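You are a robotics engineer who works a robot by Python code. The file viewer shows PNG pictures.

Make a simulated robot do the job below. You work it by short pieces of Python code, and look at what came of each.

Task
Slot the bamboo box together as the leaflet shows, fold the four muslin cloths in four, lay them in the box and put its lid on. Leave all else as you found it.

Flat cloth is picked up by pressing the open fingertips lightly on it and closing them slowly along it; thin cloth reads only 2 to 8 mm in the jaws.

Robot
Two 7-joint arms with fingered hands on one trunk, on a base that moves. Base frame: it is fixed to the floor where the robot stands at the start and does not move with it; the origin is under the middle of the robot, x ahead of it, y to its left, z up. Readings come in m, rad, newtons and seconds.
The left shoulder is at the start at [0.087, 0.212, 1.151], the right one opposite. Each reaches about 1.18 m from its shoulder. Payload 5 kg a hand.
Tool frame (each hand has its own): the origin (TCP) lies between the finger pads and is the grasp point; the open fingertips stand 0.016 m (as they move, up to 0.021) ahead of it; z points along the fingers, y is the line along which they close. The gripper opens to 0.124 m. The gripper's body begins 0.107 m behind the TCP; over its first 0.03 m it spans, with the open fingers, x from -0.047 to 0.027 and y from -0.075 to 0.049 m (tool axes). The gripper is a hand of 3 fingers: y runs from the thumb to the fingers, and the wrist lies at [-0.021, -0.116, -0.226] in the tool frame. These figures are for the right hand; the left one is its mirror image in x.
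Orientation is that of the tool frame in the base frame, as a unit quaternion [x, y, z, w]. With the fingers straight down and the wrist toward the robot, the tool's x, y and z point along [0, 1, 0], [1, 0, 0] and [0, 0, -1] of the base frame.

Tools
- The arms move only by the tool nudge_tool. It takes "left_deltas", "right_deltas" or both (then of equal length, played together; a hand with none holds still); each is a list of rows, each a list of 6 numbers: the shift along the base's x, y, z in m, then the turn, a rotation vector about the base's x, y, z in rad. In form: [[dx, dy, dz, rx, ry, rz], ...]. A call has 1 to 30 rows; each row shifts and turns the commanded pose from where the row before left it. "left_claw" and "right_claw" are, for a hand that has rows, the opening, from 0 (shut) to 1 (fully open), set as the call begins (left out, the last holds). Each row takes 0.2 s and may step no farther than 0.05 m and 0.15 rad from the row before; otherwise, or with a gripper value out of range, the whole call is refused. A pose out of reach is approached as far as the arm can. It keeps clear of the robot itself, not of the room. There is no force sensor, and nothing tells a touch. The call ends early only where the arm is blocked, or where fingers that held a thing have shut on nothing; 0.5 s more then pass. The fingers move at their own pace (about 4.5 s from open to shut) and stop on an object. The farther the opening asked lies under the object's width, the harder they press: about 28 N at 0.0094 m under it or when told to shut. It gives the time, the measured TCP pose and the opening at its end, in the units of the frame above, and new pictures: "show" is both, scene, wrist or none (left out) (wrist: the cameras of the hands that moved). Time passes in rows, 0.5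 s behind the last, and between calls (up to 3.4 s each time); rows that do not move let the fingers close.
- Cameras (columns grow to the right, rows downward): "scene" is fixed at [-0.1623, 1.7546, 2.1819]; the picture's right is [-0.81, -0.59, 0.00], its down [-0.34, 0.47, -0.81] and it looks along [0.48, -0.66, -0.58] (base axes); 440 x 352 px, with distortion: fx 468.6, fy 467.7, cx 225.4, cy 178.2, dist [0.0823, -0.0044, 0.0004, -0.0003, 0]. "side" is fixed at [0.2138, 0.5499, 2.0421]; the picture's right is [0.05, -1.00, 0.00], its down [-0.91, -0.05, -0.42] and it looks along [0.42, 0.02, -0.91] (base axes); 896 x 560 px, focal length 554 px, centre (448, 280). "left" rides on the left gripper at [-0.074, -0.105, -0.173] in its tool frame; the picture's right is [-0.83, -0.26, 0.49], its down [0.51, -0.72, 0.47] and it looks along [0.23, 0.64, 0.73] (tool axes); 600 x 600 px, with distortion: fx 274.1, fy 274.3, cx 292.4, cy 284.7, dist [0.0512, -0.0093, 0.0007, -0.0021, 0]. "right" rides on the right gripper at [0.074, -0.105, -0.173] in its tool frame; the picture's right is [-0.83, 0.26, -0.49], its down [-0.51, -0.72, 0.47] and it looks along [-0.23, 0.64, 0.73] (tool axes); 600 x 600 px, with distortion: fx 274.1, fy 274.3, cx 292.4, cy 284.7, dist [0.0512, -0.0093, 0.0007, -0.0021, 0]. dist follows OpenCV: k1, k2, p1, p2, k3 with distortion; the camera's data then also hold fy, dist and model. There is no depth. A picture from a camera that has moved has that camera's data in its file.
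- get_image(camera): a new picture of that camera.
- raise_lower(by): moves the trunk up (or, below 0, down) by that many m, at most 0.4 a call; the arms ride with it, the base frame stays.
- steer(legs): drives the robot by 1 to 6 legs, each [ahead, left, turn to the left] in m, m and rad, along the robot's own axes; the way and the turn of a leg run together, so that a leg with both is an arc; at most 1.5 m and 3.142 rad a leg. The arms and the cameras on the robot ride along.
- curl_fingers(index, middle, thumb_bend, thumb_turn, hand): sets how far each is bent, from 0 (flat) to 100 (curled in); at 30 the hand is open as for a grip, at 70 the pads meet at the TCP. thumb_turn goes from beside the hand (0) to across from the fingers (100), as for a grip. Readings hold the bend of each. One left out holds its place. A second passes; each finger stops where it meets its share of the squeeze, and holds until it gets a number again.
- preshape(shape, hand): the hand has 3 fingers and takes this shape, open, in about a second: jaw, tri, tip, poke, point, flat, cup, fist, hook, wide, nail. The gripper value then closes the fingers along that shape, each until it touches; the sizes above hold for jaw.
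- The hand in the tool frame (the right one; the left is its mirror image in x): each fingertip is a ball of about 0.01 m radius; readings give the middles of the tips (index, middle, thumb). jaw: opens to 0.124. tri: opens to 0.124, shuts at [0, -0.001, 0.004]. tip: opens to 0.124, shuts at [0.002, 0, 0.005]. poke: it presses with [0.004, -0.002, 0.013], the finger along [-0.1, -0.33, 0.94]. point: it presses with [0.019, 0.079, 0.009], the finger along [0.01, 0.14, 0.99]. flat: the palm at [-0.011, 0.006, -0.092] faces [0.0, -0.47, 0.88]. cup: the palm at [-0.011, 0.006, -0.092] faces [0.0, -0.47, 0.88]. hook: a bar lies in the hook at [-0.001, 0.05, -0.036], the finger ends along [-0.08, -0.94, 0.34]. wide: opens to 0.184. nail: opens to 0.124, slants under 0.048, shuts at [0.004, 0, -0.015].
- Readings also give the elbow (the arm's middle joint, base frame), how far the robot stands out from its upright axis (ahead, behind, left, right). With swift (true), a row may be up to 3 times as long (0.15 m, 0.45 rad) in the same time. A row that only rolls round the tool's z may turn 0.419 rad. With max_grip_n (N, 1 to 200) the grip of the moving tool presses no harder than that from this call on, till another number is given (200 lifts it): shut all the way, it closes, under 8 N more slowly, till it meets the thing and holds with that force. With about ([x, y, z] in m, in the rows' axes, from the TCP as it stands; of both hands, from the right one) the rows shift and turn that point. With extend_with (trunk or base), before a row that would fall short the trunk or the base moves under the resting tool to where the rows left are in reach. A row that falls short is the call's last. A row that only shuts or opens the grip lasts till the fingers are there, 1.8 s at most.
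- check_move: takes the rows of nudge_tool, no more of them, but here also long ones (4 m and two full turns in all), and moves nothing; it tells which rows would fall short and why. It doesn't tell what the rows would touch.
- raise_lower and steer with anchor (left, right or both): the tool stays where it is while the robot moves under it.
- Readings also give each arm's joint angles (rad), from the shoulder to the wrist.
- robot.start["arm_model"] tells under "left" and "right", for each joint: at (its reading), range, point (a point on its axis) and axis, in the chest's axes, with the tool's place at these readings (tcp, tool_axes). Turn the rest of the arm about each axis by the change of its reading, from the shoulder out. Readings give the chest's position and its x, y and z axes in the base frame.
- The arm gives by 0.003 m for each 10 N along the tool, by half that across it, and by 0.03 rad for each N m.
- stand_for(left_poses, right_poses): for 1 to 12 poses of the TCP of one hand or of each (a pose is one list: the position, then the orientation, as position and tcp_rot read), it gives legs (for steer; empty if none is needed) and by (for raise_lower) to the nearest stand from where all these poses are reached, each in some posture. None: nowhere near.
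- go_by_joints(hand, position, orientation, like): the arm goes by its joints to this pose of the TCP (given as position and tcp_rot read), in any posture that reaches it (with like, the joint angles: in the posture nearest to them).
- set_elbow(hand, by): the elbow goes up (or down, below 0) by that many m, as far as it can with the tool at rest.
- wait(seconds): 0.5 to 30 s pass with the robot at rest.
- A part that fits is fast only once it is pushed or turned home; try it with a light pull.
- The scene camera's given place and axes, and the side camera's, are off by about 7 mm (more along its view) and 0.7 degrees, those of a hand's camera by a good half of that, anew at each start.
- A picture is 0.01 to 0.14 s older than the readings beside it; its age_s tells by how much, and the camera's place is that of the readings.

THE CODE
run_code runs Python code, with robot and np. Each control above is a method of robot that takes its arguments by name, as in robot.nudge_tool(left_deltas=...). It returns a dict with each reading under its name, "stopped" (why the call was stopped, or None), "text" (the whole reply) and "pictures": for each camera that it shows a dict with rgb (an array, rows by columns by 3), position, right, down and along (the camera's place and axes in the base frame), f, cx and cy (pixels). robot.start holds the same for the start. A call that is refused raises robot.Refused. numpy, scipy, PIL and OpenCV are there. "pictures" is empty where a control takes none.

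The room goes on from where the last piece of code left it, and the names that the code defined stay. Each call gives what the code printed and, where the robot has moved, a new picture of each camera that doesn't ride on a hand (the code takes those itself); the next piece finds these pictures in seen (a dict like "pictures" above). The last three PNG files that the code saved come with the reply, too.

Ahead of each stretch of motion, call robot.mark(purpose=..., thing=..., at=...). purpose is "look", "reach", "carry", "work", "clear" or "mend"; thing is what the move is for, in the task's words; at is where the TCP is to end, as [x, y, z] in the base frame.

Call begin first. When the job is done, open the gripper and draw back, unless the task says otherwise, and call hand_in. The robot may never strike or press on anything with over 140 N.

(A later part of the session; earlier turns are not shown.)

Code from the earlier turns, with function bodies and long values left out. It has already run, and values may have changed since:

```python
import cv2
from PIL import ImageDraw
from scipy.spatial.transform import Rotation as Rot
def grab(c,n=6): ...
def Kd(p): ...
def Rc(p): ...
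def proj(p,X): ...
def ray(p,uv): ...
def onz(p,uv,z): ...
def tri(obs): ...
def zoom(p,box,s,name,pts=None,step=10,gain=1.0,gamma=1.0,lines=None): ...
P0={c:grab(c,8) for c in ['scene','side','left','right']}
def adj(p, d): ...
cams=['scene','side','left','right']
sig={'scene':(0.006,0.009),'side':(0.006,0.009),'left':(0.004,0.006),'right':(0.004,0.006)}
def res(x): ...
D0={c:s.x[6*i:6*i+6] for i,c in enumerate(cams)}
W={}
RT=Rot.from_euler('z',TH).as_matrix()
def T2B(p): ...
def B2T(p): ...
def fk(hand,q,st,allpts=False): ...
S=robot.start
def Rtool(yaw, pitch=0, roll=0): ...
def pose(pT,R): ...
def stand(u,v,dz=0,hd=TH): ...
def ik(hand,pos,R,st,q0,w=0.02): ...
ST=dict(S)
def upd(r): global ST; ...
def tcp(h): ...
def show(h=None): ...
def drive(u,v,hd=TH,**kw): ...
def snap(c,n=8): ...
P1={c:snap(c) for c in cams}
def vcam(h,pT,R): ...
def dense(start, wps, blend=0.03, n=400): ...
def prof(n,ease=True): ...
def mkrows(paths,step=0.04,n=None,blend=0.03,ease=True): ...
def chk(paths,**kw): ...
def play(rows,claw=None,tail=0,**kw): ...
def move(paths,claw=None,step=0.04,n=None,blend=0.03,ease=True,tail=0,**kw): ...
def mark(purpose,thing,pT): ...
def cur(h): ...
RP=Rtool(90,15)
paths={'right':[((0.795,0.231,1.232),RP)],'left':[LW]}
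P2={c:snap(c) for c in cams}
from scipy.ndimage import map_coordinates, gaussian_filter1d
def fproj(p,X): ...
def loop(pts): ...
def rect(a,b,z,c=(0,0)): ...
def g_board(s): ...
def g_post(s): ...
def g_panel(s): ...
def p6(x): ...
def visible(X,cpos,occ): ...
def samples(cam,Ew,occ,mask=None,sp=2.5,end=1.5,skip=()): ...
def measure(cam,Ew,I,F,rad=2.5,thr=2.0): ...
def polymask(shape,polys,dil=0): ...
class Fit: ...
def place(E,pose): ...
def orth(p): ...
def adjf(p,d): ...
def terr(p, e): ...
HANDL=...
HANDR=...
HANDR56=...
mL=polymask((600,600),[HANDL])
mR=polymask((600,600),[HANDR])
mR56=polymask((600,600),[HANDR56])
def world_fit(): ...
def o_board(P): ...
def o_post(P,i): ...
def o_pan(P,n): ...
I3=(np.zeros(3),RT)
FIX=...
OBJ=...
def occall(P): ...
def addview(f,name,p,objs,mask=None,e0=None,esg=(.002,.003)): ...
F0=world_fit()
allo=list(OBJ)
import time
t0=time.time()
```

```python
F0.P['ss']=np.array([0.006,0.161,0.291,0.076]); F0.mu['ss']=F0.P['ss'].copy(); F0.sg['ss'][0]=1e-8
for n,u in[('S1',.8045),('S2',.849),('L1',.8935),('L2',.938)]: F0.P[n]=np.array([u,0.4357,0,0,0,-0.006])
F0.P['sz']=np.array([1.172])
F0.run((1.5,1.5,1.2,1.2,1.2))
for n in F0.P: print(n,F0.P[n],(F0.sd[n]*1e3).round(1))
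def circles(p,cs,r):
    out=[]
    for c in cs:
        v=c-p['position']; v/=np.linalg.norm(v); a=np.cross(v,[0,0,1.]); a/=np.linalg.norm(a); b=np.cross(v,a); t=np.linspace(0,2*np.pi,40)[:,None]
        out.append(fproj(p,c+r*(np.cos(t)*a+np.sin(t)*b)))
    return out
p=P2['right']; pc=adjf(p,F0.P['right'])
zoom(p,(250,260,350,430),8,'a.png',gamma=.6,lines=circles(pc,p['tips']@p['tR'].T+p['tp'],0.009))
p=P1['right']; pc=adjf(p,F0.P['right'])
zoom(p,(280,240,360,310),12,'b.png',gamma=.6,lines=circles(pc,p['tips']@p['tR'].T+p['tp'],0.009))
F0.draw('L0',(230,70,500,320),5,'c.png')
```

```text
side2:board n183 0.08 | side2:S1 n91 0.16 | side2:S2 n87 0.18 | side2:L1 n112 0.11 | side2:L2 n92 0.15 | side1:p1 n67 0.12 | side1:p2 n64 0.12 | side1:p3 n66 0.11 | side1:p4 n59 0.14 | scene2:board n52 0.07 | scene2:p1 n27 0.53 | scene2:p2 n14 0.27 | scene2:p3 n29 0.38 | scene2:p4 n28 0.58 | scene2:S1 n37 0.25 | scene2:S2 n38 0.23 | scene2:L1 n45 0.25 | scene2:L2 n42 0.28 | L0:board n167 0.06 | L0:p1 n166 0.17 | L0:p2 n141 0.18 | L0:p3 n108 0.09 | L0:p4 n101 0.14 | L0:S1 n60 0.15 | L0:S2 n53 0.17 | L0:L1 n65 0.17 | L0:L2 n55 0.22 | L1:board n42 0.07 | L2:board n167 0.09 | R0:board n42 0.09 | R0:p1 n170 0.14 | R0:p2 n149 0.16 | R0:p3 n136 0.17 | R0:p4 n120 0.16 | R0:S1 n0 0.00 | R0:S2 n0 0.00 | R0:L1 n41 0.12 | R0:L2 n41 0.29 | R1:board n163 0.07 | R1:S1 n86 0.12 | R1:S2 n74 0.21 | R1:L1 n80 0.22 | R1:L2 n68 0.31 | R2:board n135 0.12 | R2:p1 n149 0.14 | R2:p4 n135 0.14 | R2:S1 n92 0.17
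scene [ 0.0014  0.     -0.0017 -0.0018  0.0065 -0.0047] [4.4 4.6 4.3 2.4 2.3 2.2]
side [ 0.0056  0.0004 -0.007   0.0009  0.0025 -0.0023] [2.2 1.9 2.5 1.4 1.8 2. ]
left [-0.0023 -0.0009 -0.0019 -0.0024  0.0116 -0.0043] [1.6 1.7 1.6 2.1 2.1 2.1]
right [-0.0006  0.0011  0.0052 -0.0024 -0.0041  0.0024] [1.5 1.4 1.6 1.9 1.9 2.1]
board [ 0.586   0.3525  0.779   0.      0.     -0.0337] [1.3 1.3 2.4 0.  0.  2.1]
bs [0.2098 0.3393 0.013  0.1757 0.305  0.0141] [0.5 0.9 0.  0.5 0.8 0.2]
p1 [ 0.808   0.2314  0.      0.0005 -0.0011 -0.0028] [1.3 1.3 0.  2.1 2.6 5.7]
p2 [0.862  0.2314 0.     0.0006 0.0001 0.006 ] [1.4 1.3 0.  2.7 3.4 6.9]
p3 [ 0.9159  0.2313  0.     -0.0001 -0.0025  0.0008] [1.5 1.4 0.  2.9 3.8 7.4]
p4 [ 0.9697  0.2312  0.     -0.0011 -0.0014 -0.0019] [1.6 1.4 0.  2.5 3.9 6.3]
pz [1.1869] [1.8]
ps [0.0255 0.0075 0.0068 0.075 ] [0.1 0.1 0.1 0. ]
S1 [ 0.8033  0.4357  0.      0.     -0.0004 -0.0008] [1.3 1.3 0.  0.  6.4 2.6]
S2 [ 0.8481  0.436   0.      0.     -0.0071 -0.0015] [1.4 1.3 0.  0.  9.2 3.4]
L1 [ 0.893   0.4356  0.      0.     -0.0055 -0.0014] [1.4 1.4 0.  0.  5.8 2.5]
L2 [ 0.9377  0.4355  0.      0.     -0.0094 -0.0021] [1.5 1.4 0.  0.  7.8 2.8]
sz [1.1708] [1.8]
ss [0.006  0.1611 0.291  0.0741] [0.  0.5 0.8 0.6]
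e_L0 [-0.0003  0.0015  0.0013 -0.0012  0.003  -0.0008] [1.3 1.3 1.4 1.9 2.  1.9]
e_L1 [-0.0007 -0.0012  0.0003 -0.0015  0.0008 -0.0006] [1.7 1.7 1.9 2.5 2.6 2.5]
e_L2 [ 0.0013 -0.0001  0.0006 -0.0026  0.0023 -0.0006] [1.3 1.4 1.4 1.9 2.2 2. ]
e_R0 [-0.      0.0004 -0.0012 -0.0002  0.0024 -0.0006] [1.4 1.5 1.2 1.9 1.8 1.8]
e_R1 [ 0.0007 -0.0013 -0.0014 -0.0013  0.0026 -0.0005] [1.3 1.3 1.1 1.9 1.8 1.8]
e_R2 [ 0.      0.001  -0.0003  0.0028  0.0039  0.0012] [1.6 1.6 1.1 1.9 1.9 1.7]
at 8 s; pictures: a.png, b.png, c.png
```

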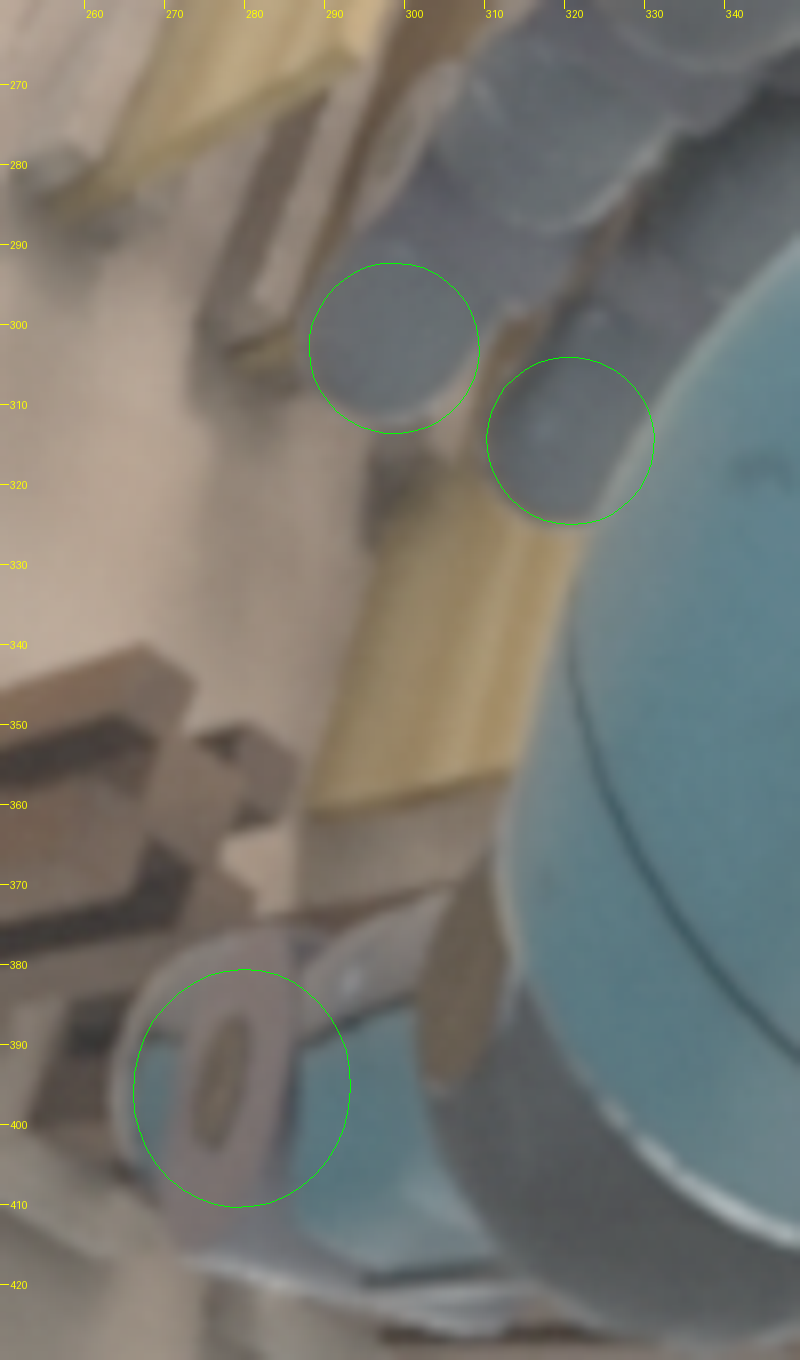

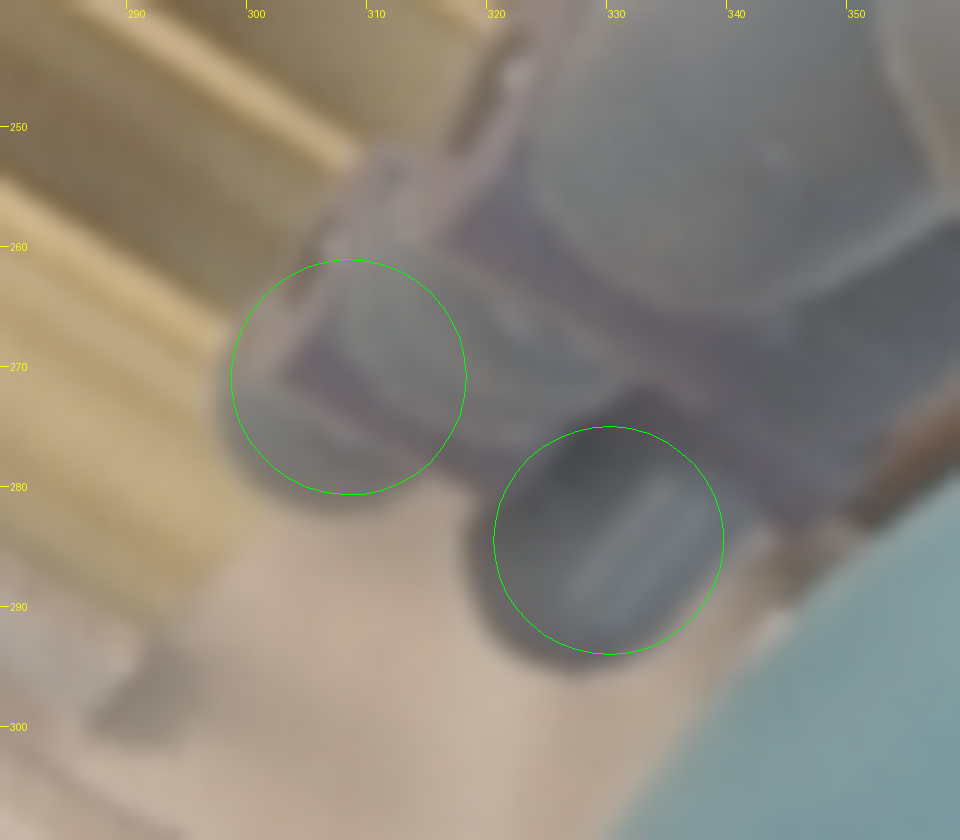

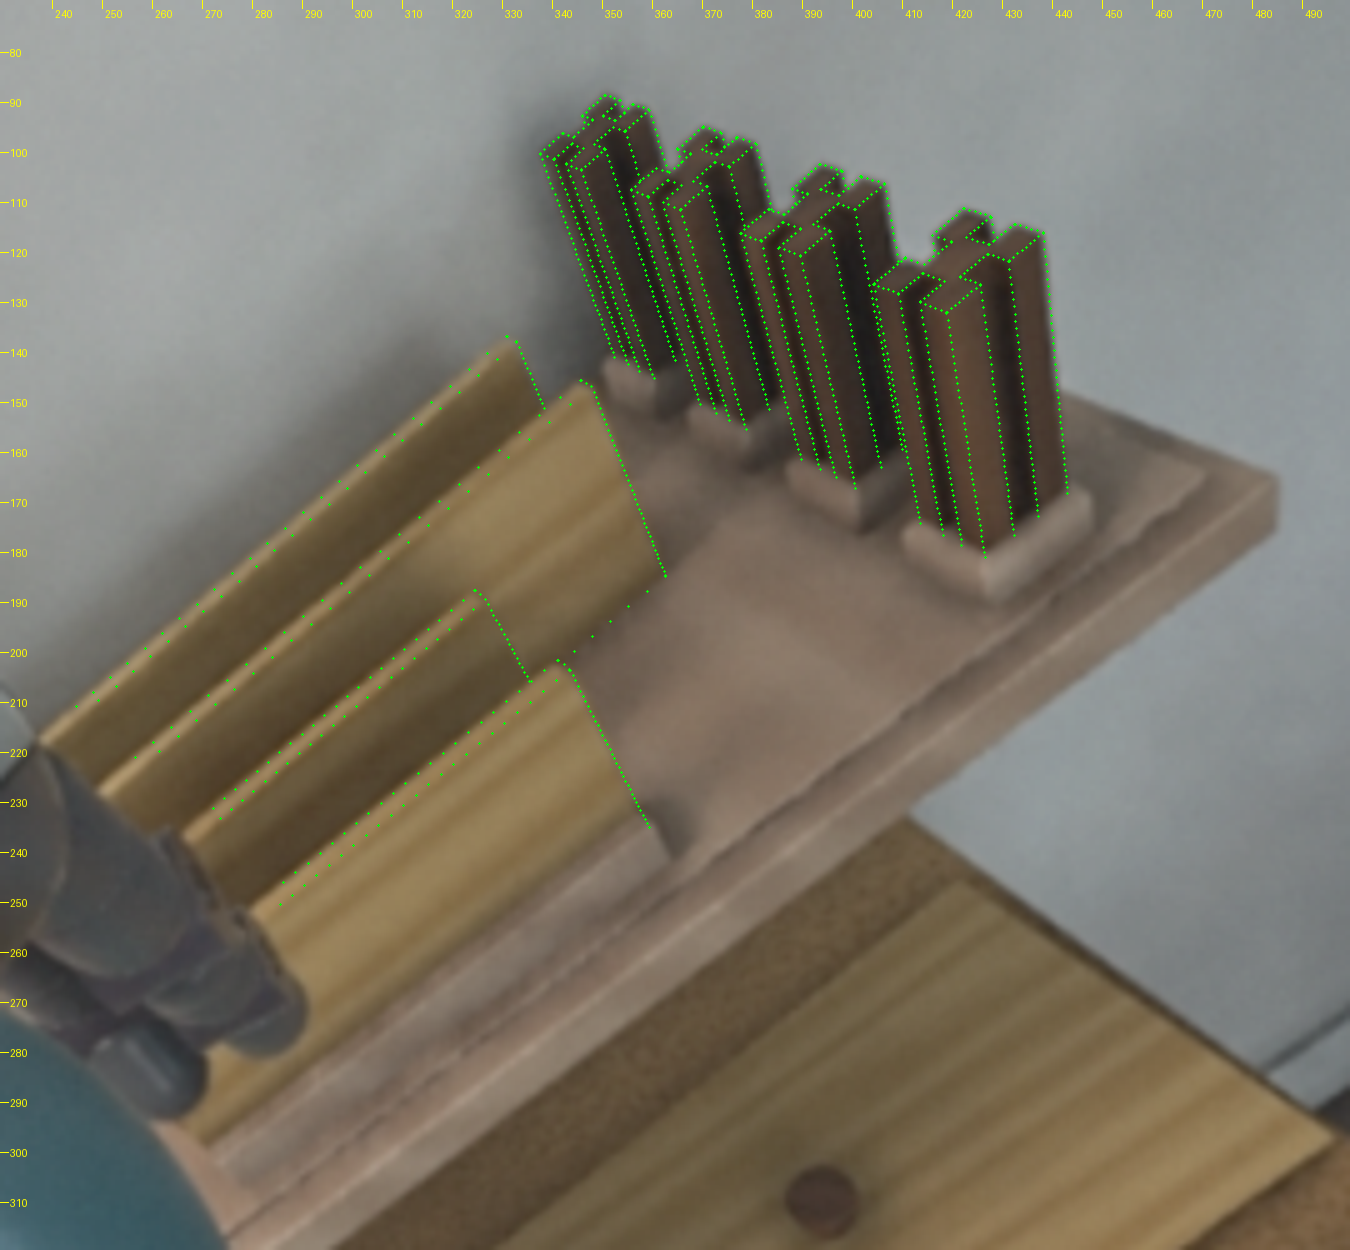

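```python
g=(0.804,0.2316,1.170)
mark('reach','first corner post',g)
r=move({'right':[((0.803,0.2316,1.205),RP),(g,RP)]},claw={'right':0.042/0.124},step=0.02)
p=snap('right'); print(ST['right_fingertips'])
zoom(p,(200,270,380,430),7,'a.png',gamma=.7)
```

```text
right uvz [0.8047 0.232  1.1693] meas-cmd mm [ 0.7  0.4 -0.7] deg [ 0.18 -0.23 -0.15] gap 0.0416 t 9.0
[[0.008, 0.0305, 0.0048], [-0.0153, 0.0309, 0.0052], [-0.0003, -0.0322, 0.0041]]
at 9 s; pictures: scene, side, a.png
```

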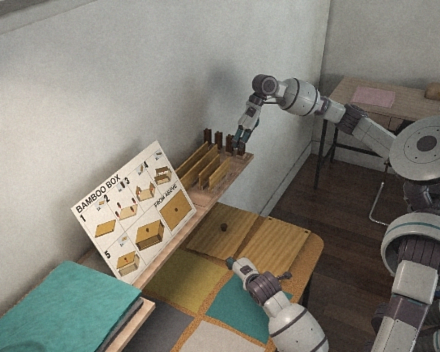

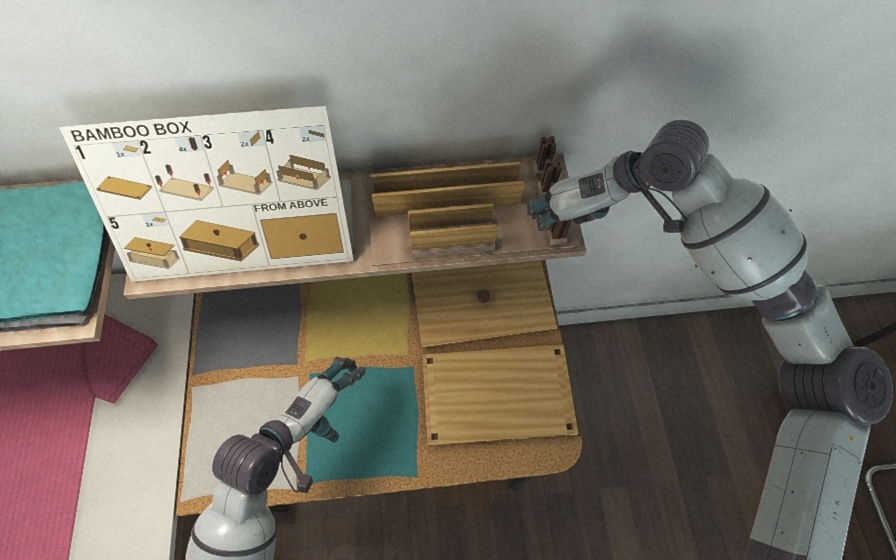

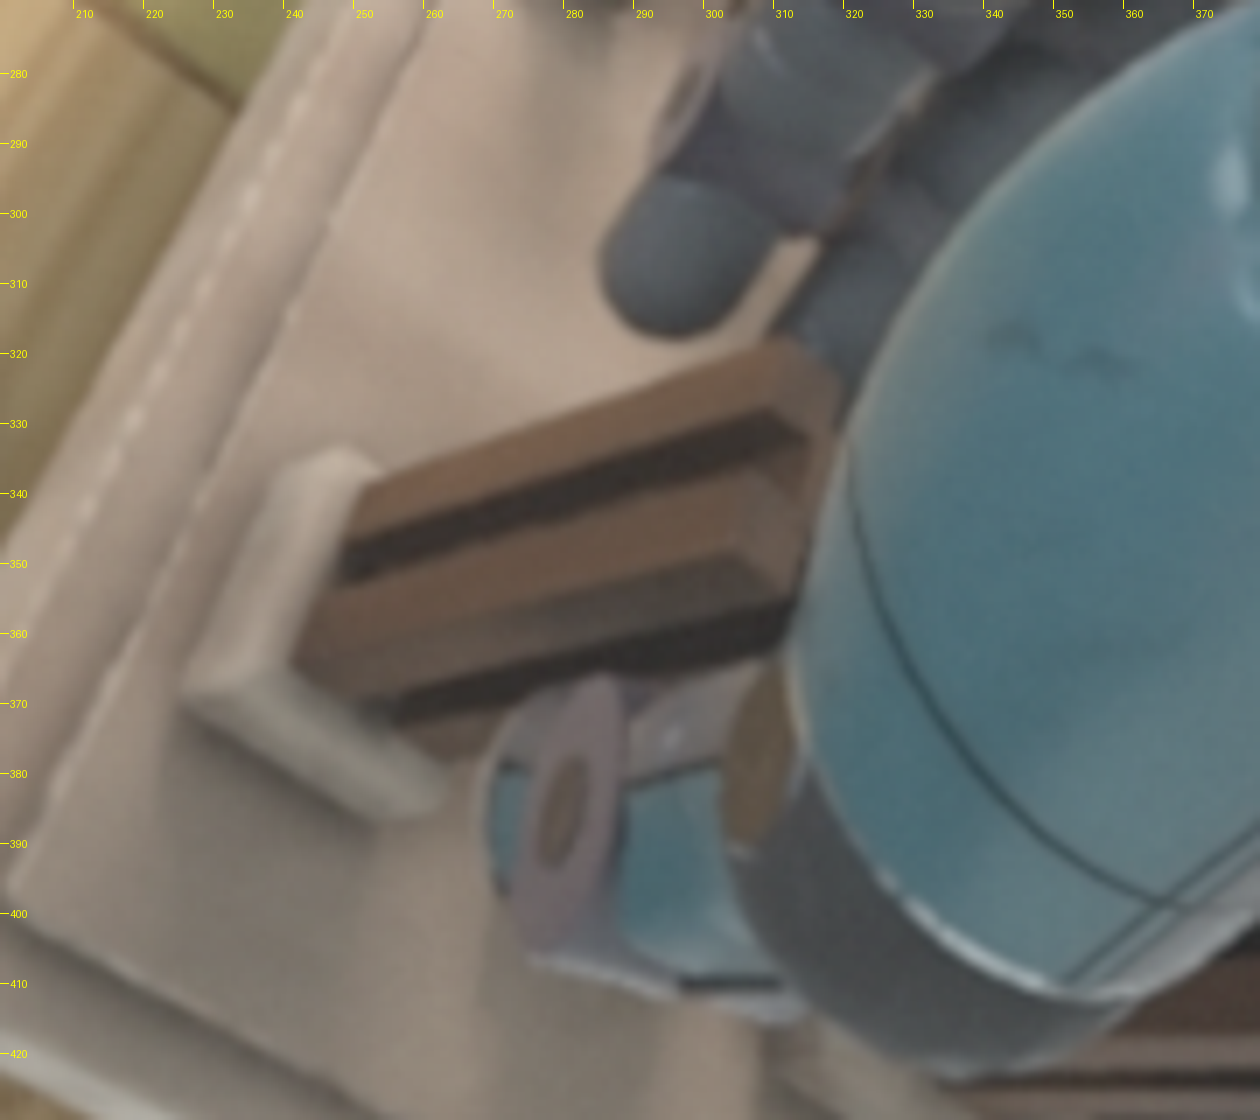

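```python
WP={k:v.copy() for k,v in F0.P.items()}   # world parameters
MC={c:WP[c].copy() for c in cams}
PS=WP['ps'].copy(); BS=WP['bs'].copy()
def ccam(p): return adjf(orth(p),MC[p['cam']])
def fit1(p,geom,x0,sg,mask=None,rads=(4,3,2,1.5,1.2),occ=(),skip=(),name='v',mu=None,verbose=True):
    f=Fit(); f.par('x',x0,sg,mu); cam=ccam(p); E,B=geom
    f.term(name,lambda P:cam,lambda P:place(E,p6(P['x'])),lambda P:[(p6(P['x']),B)]+list(occ),mask,skip); f.run(rads,verbose); return f
def totool(p,x):
    t,R=p6(x); return (t-p['tp'])@p['tR'],p['tR'].T@R
def fromtool(tp,tR,G): return np.r_[B2T(tp+tR@G[0]),Rot.from_matrix(RT.T@tR@G[1]).as_rotvec()]
mR42=polymask((600,600),[[(600,232),(560,222),(470,214),(400,192),(365,200),(318,235),(282,305),(290,319),(308,314),(319,325),(313,340),(309,361),(275,364),(265,380),(268,408),(305,420),(345,428),(380,408),(440,358),(490,435),(600,510)]])
f=fit1(p,g_post(PS),[0.808,0.2304,1.187,0,0,0],[.003,.003,.0015,.005,.005,.01],mR42)
print(f.P['x'],f.sd['x']); G=totool(p,f.P['x']); print('post axis at tip height, tool frame',G[0]+G[1]@[0,0,-0.022])
f.draw('v',(200,270,380,430),7,'a.png')
```

```text
v n140 0.12
[ 0.8083  0.2307  1.1873 -0.0039 -0.0033 -0.0063] [0.0005 0.0005 0.0007 0.0036 0.0039 0.007 ]
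post axis at tip height, tool frame [-0.0025 -0.0014  0.0048]
at 9 s; pictures: a.png
```

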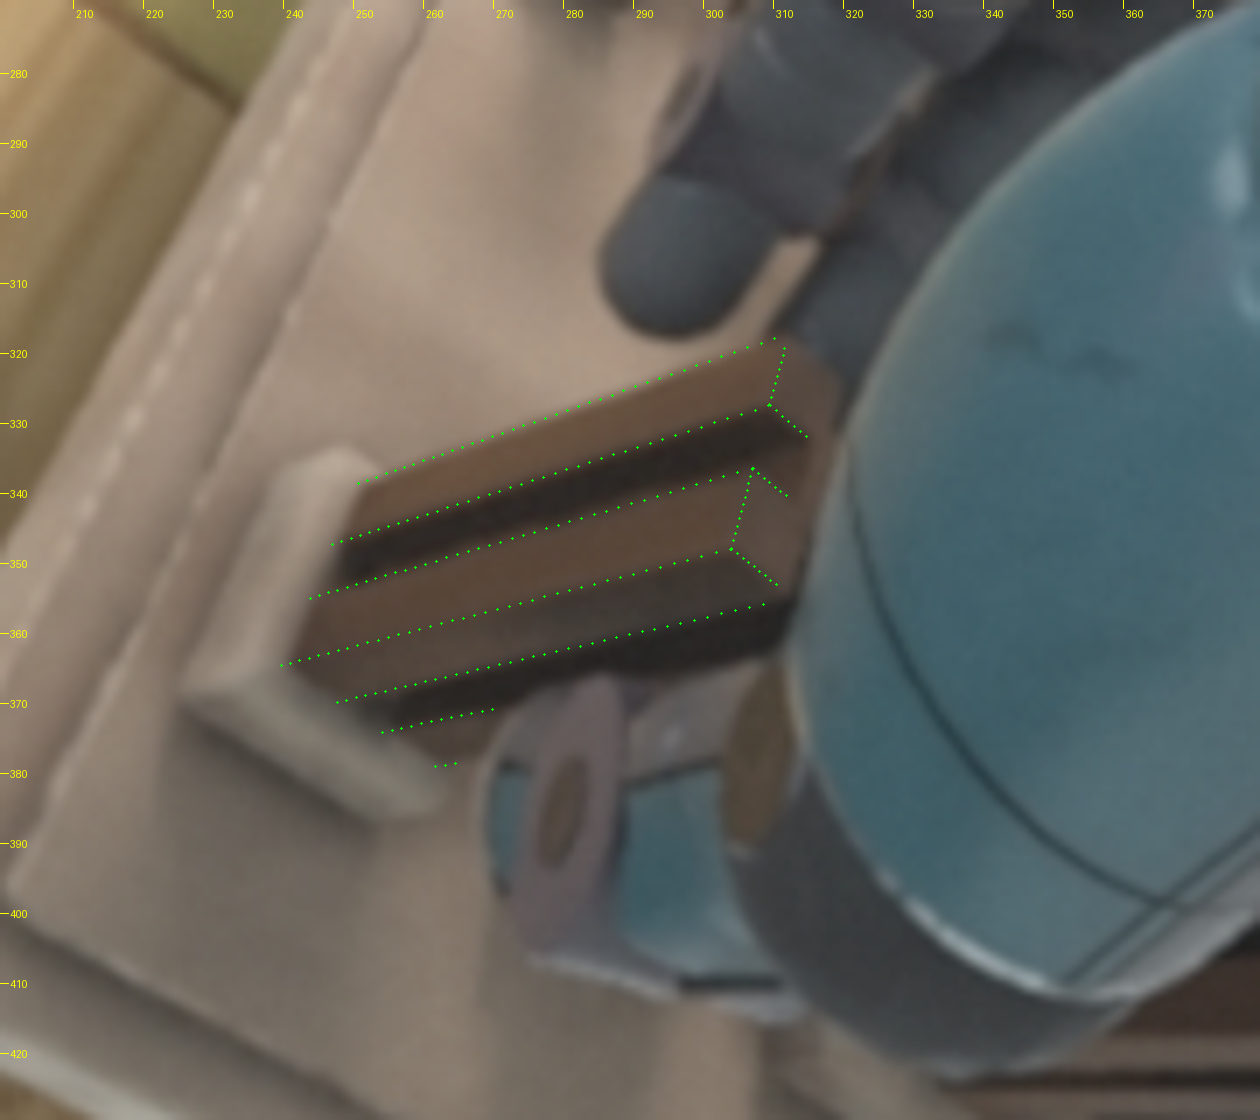

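```python
def grip(h,c,**kw): return play({h:np.zeros((1,6))},claw={h:c},**kw)
r=grip('right',0.0); print(ST['right_fingertips'],ST['right_bend'])
p=snap('right')
mR25=polymask((600,600),[[(600,232),(560,222),(470,214),(400,192),(365,200),(318,235),(280,305),(282,327),(308,316),(319,325),(313,340),(309,351),(277,354),(267,370),(268,400),(305,412),(345,424),(380,408),(440,358),(490,435),(600,510)]])
f=fit1(p,g_post(PS),f.P['x'],[.002,.002,.001,.03,.03,.05],mR25)
print(f.P['x'],f.sd['x']); G=totool(p,f.P['x']); print('post axis at tip height, tool frame',G[0]+G[1]@[0,0,-0.022])
f.draw('v',(200,270,380,430),7,'a.png')
```

```text
right uvz [0.8047 0.232  1.1694] meas-cmd mm [ 0.7  0.4 -0.6] deg [ 0.19 -0.12 -0.15] gap 0.0209 t 10.7
[[0.0079, 0.0192, 0.0046], [-0.016, 0.0195, 0.0037], [0.0004, -0.0208, 0.0032]] [64.0, 65.0, 62.0, 100.0]
v n120 0.11
[ 0.8081  0.2319  1.1878 -0.0109 -0.01   -0.0474] [0.0006 0.0006 0.0008 0.0109 0.0115 0.0098]
post axis at tip height, tool frame [-0.0025 -0.0004  0.0044]
at 11 s; pictures: scene, side, a.png
```

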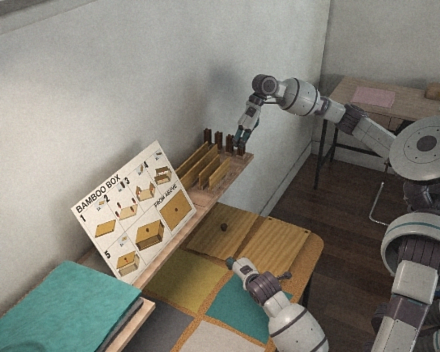

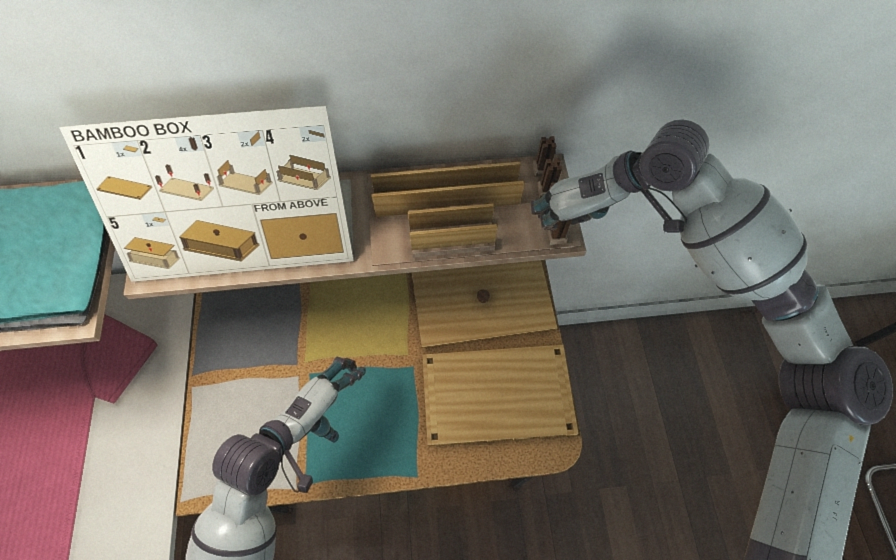

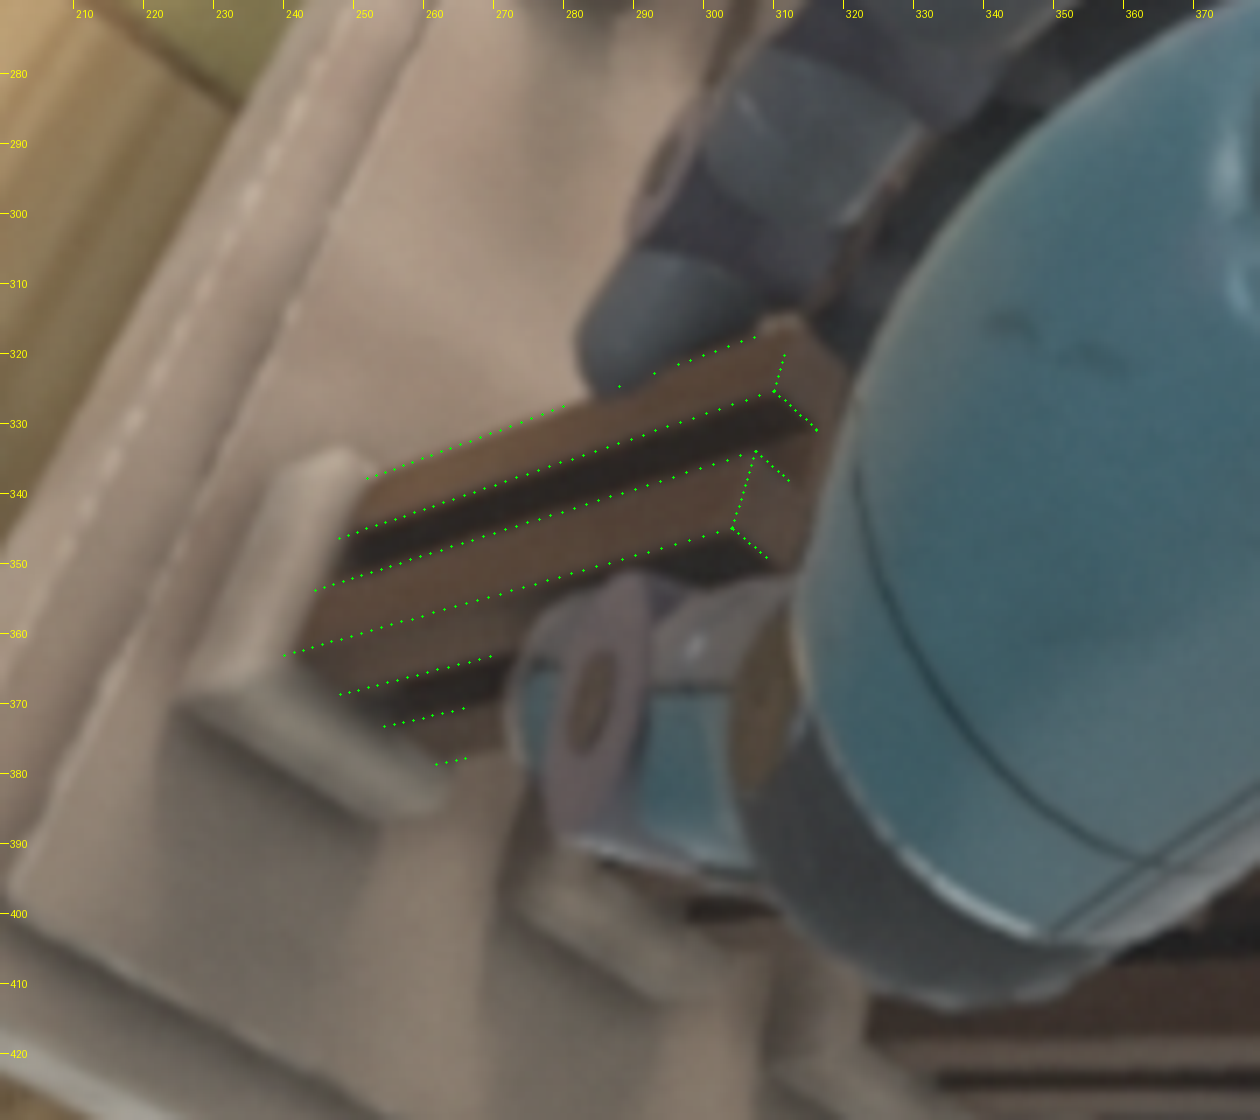

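```python
def holes(xb):
    t,R=p6(xb); return {k:B2T(t+R@[sx*BS[3]/2,sy*BS[4]/2,0]) for k,(sx,sy) in dict(FL=(1,1),FR=(1,-1),NL=(-1,1),NR=(-1,-1)).items()}
HO=holes(WP['board']); print(HO)
Gp=G
def toolfor(x,G):
    t,R=p6(np.array(x,float)); tR=R@G[1].T; return B2T(t-tR@G[0]),tR
hov=toolfor(np.r_[HO['NL']+[0,0,0.09+0.028],0,0,WP['board'][5]],Gp); print(hov[0])
p0,R0=cur('right')
paths={'right':[(p0+[0,0,0.045],R0),((0.69,0.27,1.20),R0),(hov[0]+[0,0,0.06],hov[1]),hov]}
r=chk(paths,blend=0.02)
if 'every row' in r['text']:
    mark('carry','first corner post',hov[0])
    move({'right':[(p0+[0,0,0.03],R0)]},step=0.012,ease=False)
    move(paths,blend=0.04); show('right')
    A={c:snap(c) for c in['left','right','side']}
    zoom(A['right'],(150,270,380,450),6,'a.png',gamma=.7); zoom(A['left'],(400,100,600,380),5,'b.png',gamma=.7)
```

```text
{'FL': array([0.6789, 0.5019, 0.779 ]), 'FR': array([0.6686, 0.1971, 0.779 ]), 'NL': array([0.5033, 0.5079, 0.779 ]), 'NR': array([0.493 , 0.2031, 0.779 ])}
[0.4998 0.5082 0.8786]
18 rows; every row is in reach
right fingertips at the last pose, as now bent (base frame): [[0.403, 0.599, 0.873], [0.426, 0.603, 0.879], [0.417, 0.561, 0.875]]
right uvz [0.8044 0.2317 1.1998] meas-cmd mm [ 0.4  0.1 -0.2] deg [ 0.18 -0.23 -0.15] gap 0.0205 t 12.0
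right uvz [0.5003 0.5084 0.8775] meas-cmd mm [ 0.5  0.3 -1.1] deg [0.13 0.3  0.12] gap 0.0203 t 15.9
right uvz [0.5003 0.5084 0.8775] gap 0.0203 q [ 1.95  0.48 -1.49  2.17  1.11 -1.02  0.09] bend [65.0, 65.0, 62.0, 100.0]
t 15.9 stopped None base [-0.0995, 0.3397, 0.161] chest [-0.0278, 0.348, 1.1626]
at 16 s; pictures: scene, side, a.png, b.png
```

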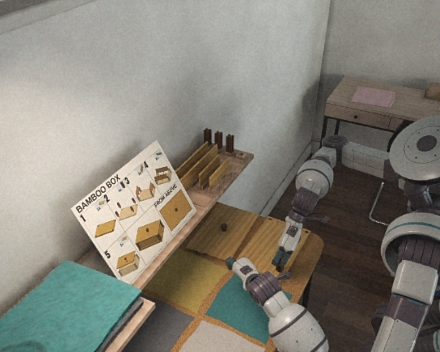

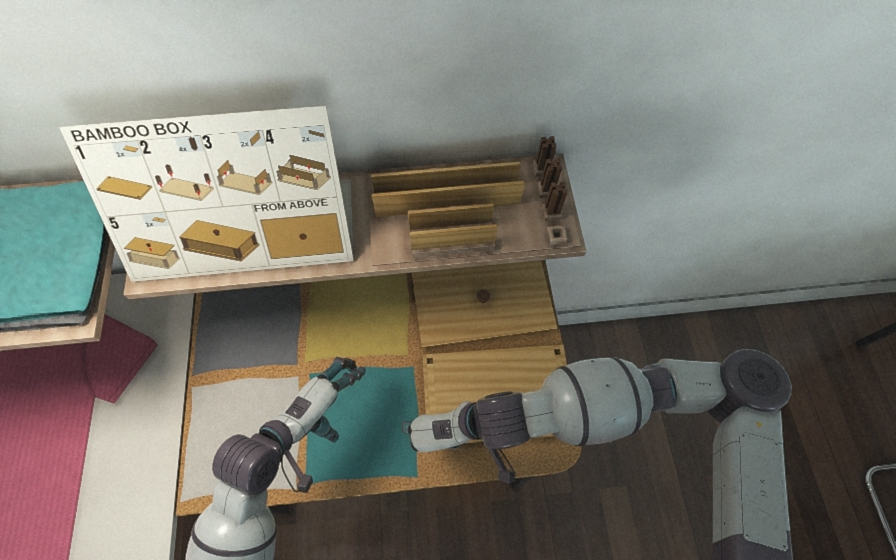

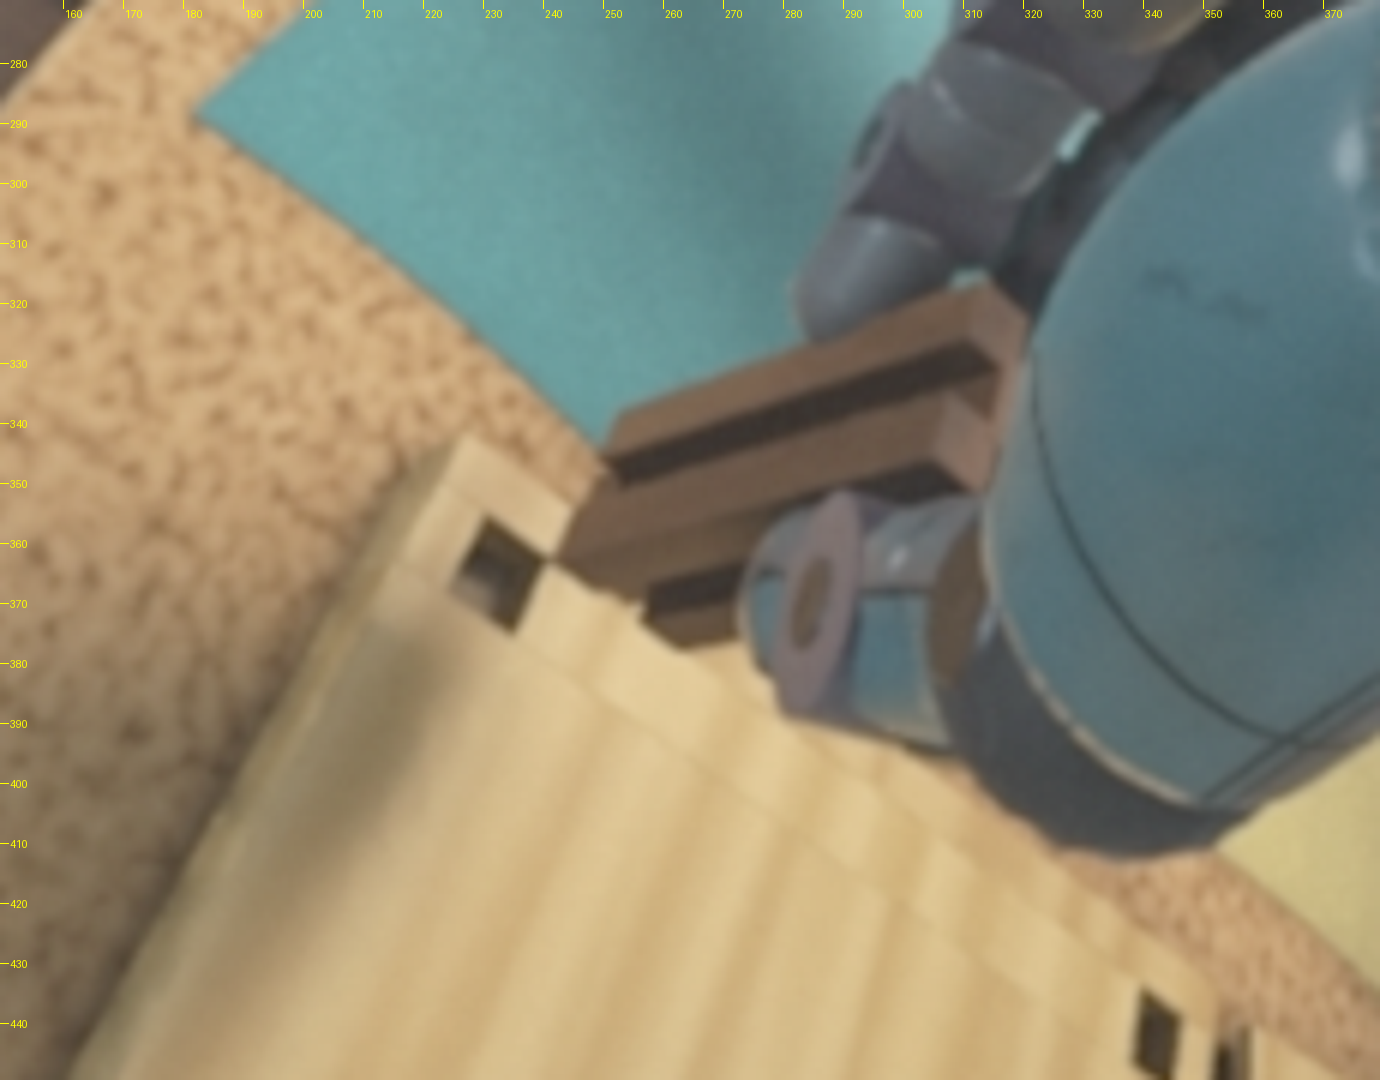

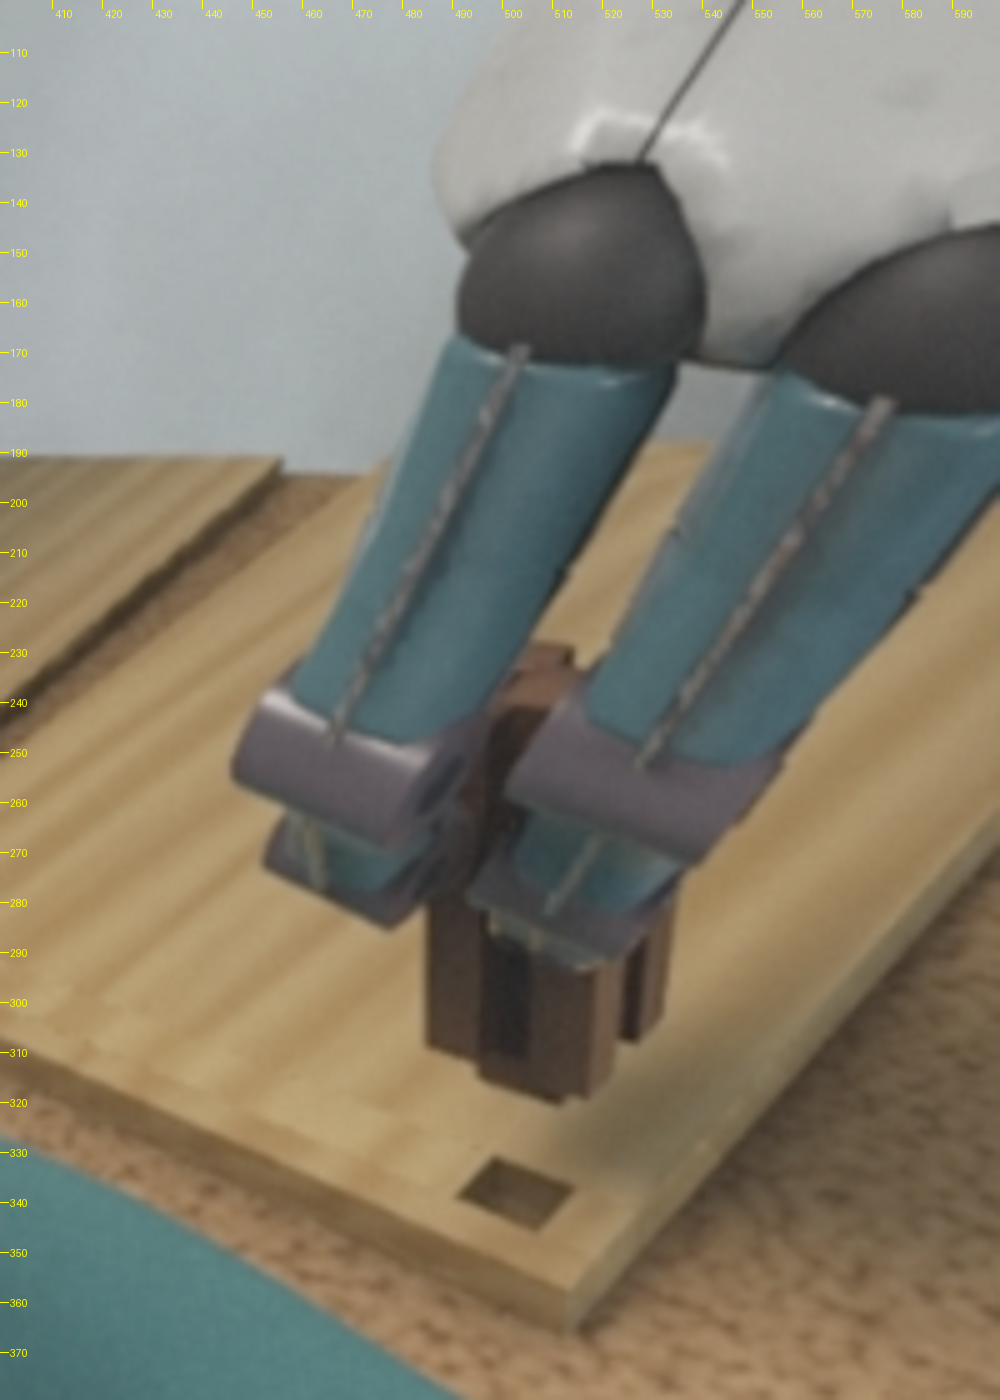

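```python
def g_post2(s):
    w,g,d,Hh,pw,pl=s; E,B=g_post([w,g,d,Hh]); bot=E[:20].copy(); bot[:,:,2]=-Hh
    r0=rect(pw,pw,-Hh); r1=rect(pw,pw,-Hh-pl)
    return np.concatenate([E,bot,np.array(loop(r1)+list(zip(r0,r1)))]),B+[((-pw/2,-pw/2,-Hh-pl),(pw/2,pw/2,-Hh))]
PS2=np.r_[PS[:3],0.074,0.0125,0.015]
def seg_mask(p):
    # the other hand: teal links, grown a little
    a=p['rgb'].astype(int); m=((a[...,2]>a[...,0]-4)).astype(np.uint8); return cv2.dilate(m,np.ones((5,5),np.uint8))>0
def pairfit(A,geomf,shape,ssg,x0,xsg,masks,static=(),rads=(5,4,3,2,1.5,1.2,1.2),bsg=None,views=('left','right'),e0=None):
    f=Fit(); f.par('x',x0,xsg); f.par('s',shape,ssg); f.par('board',WP['board'],[1e-8]*6 if bsg is None else bsg)
    Eb,Bb=g_board(BS)
    def stat(P):
        t,R=p6(P['board']); return [((t+R@o,R@Ro),g) for o,Ro,g in static]
    occ=lambda P:[(p6(P['x']),geomf(P['s'])[1]),(p6(P['board']),Bb)]+[(a,g[1]) for a,g in stat(P)]
    for c in views:
        cam=ccam(A[c])
        if c in('left','right'):
            f.par('e_'+c,np.zeros(6) if e0 is None or c not in e0 else e0[c],np.repeat((.0025,.004),3),np.zeros(6)); camf=lambda P,cam=cam,c=c:terr(cam,P['e_'+c])
        else: camf=lambda P,cam=cam:cam
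        f.term(c+':board',camf,lambda P:place(Eb,p6(P['board'])),occ,masks.get(c))
        for i in range(len(static)): f.term(c+f':st{i}',camf,lambda P,i=i:place(stat(P)[i][1][0],stat(P)[i][0]),occ,masks.get(c))
        f.term(c+':part',camf,lambda P:place(geomf(P['s'])[0],p6(P['x'])),occ,masks.get(c))
    f.run(rads); return f
def truetool(p,e): return p['tp']+T2B(e[:3]),Rot.from_rotvec(T2B(e[3:6])).as_matrix()@p['tR']
mLa=mL|polymask((600,600),[[(480,100),(600,100),(600,215),(542,274),(524,296),(492,285),(478,289),(449,275),(443,250),(468,200)]])
x0=fromtool(A['right']['tp'],A['right']['tR'],Gp); print(x0)
f=pairfit(A,g_post2,PS2,[.0003,.0003,.0003,.003,.001,.003],x0,[.004,.004,.004,.03,.03,.05],{'left':mLa,'right':mR25})
for n in f.P: print(n,f.P[n],(f.sd[n]*1e3).round(1))
t,R=p6(f.P['x']); print('peg tip - hole',B2T(t+R@[0,0,-f.P['s'][3]-f.P['s'][5]])-HO['NL'])
f.draw('right',(200,300,340,400),10,'a.png'); f.draw('left',(460,220,560,370),8,'b.png')
```

```text
[ 0.5039  0.5081  0.8958  0.0021  0.0053 -0.0317]
left:board n120 0.09 | left:part n88 0.13 | right:board n63 0.15 | right:part n136 0.16
x [ 0.5026  0.5063  0.8958  0.0005  0.013  -0.023 ] [0.4 0.5 0.8 6.1 5.4 5.5]
s [0.0254 0.0073 0.0068 0.073  0.0131 0.0105] [0.1 0.1 0.3 0.8 0.5 0.5]
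board [ 0.586   0.3525  0.779   0.      0.     -0.0337] [0. 0. 0. 0. 0. 0.]
e_left [ 0.0009 -0.0005  0.0007 -0.0011  0.0015 -0.0002] [0.5 0.5 0.8 2.5 2.2 1.7]
e_right [-0.001  -0.001  -0.0012 -0.0002  0.0032 -0.0006] [0.3 0.5 0.8 2.9 2.7 1.8]
peg tip - hole [-0.0018 -0.0015  0.0334]
at 16 s; pictures: a.png, b.png
```

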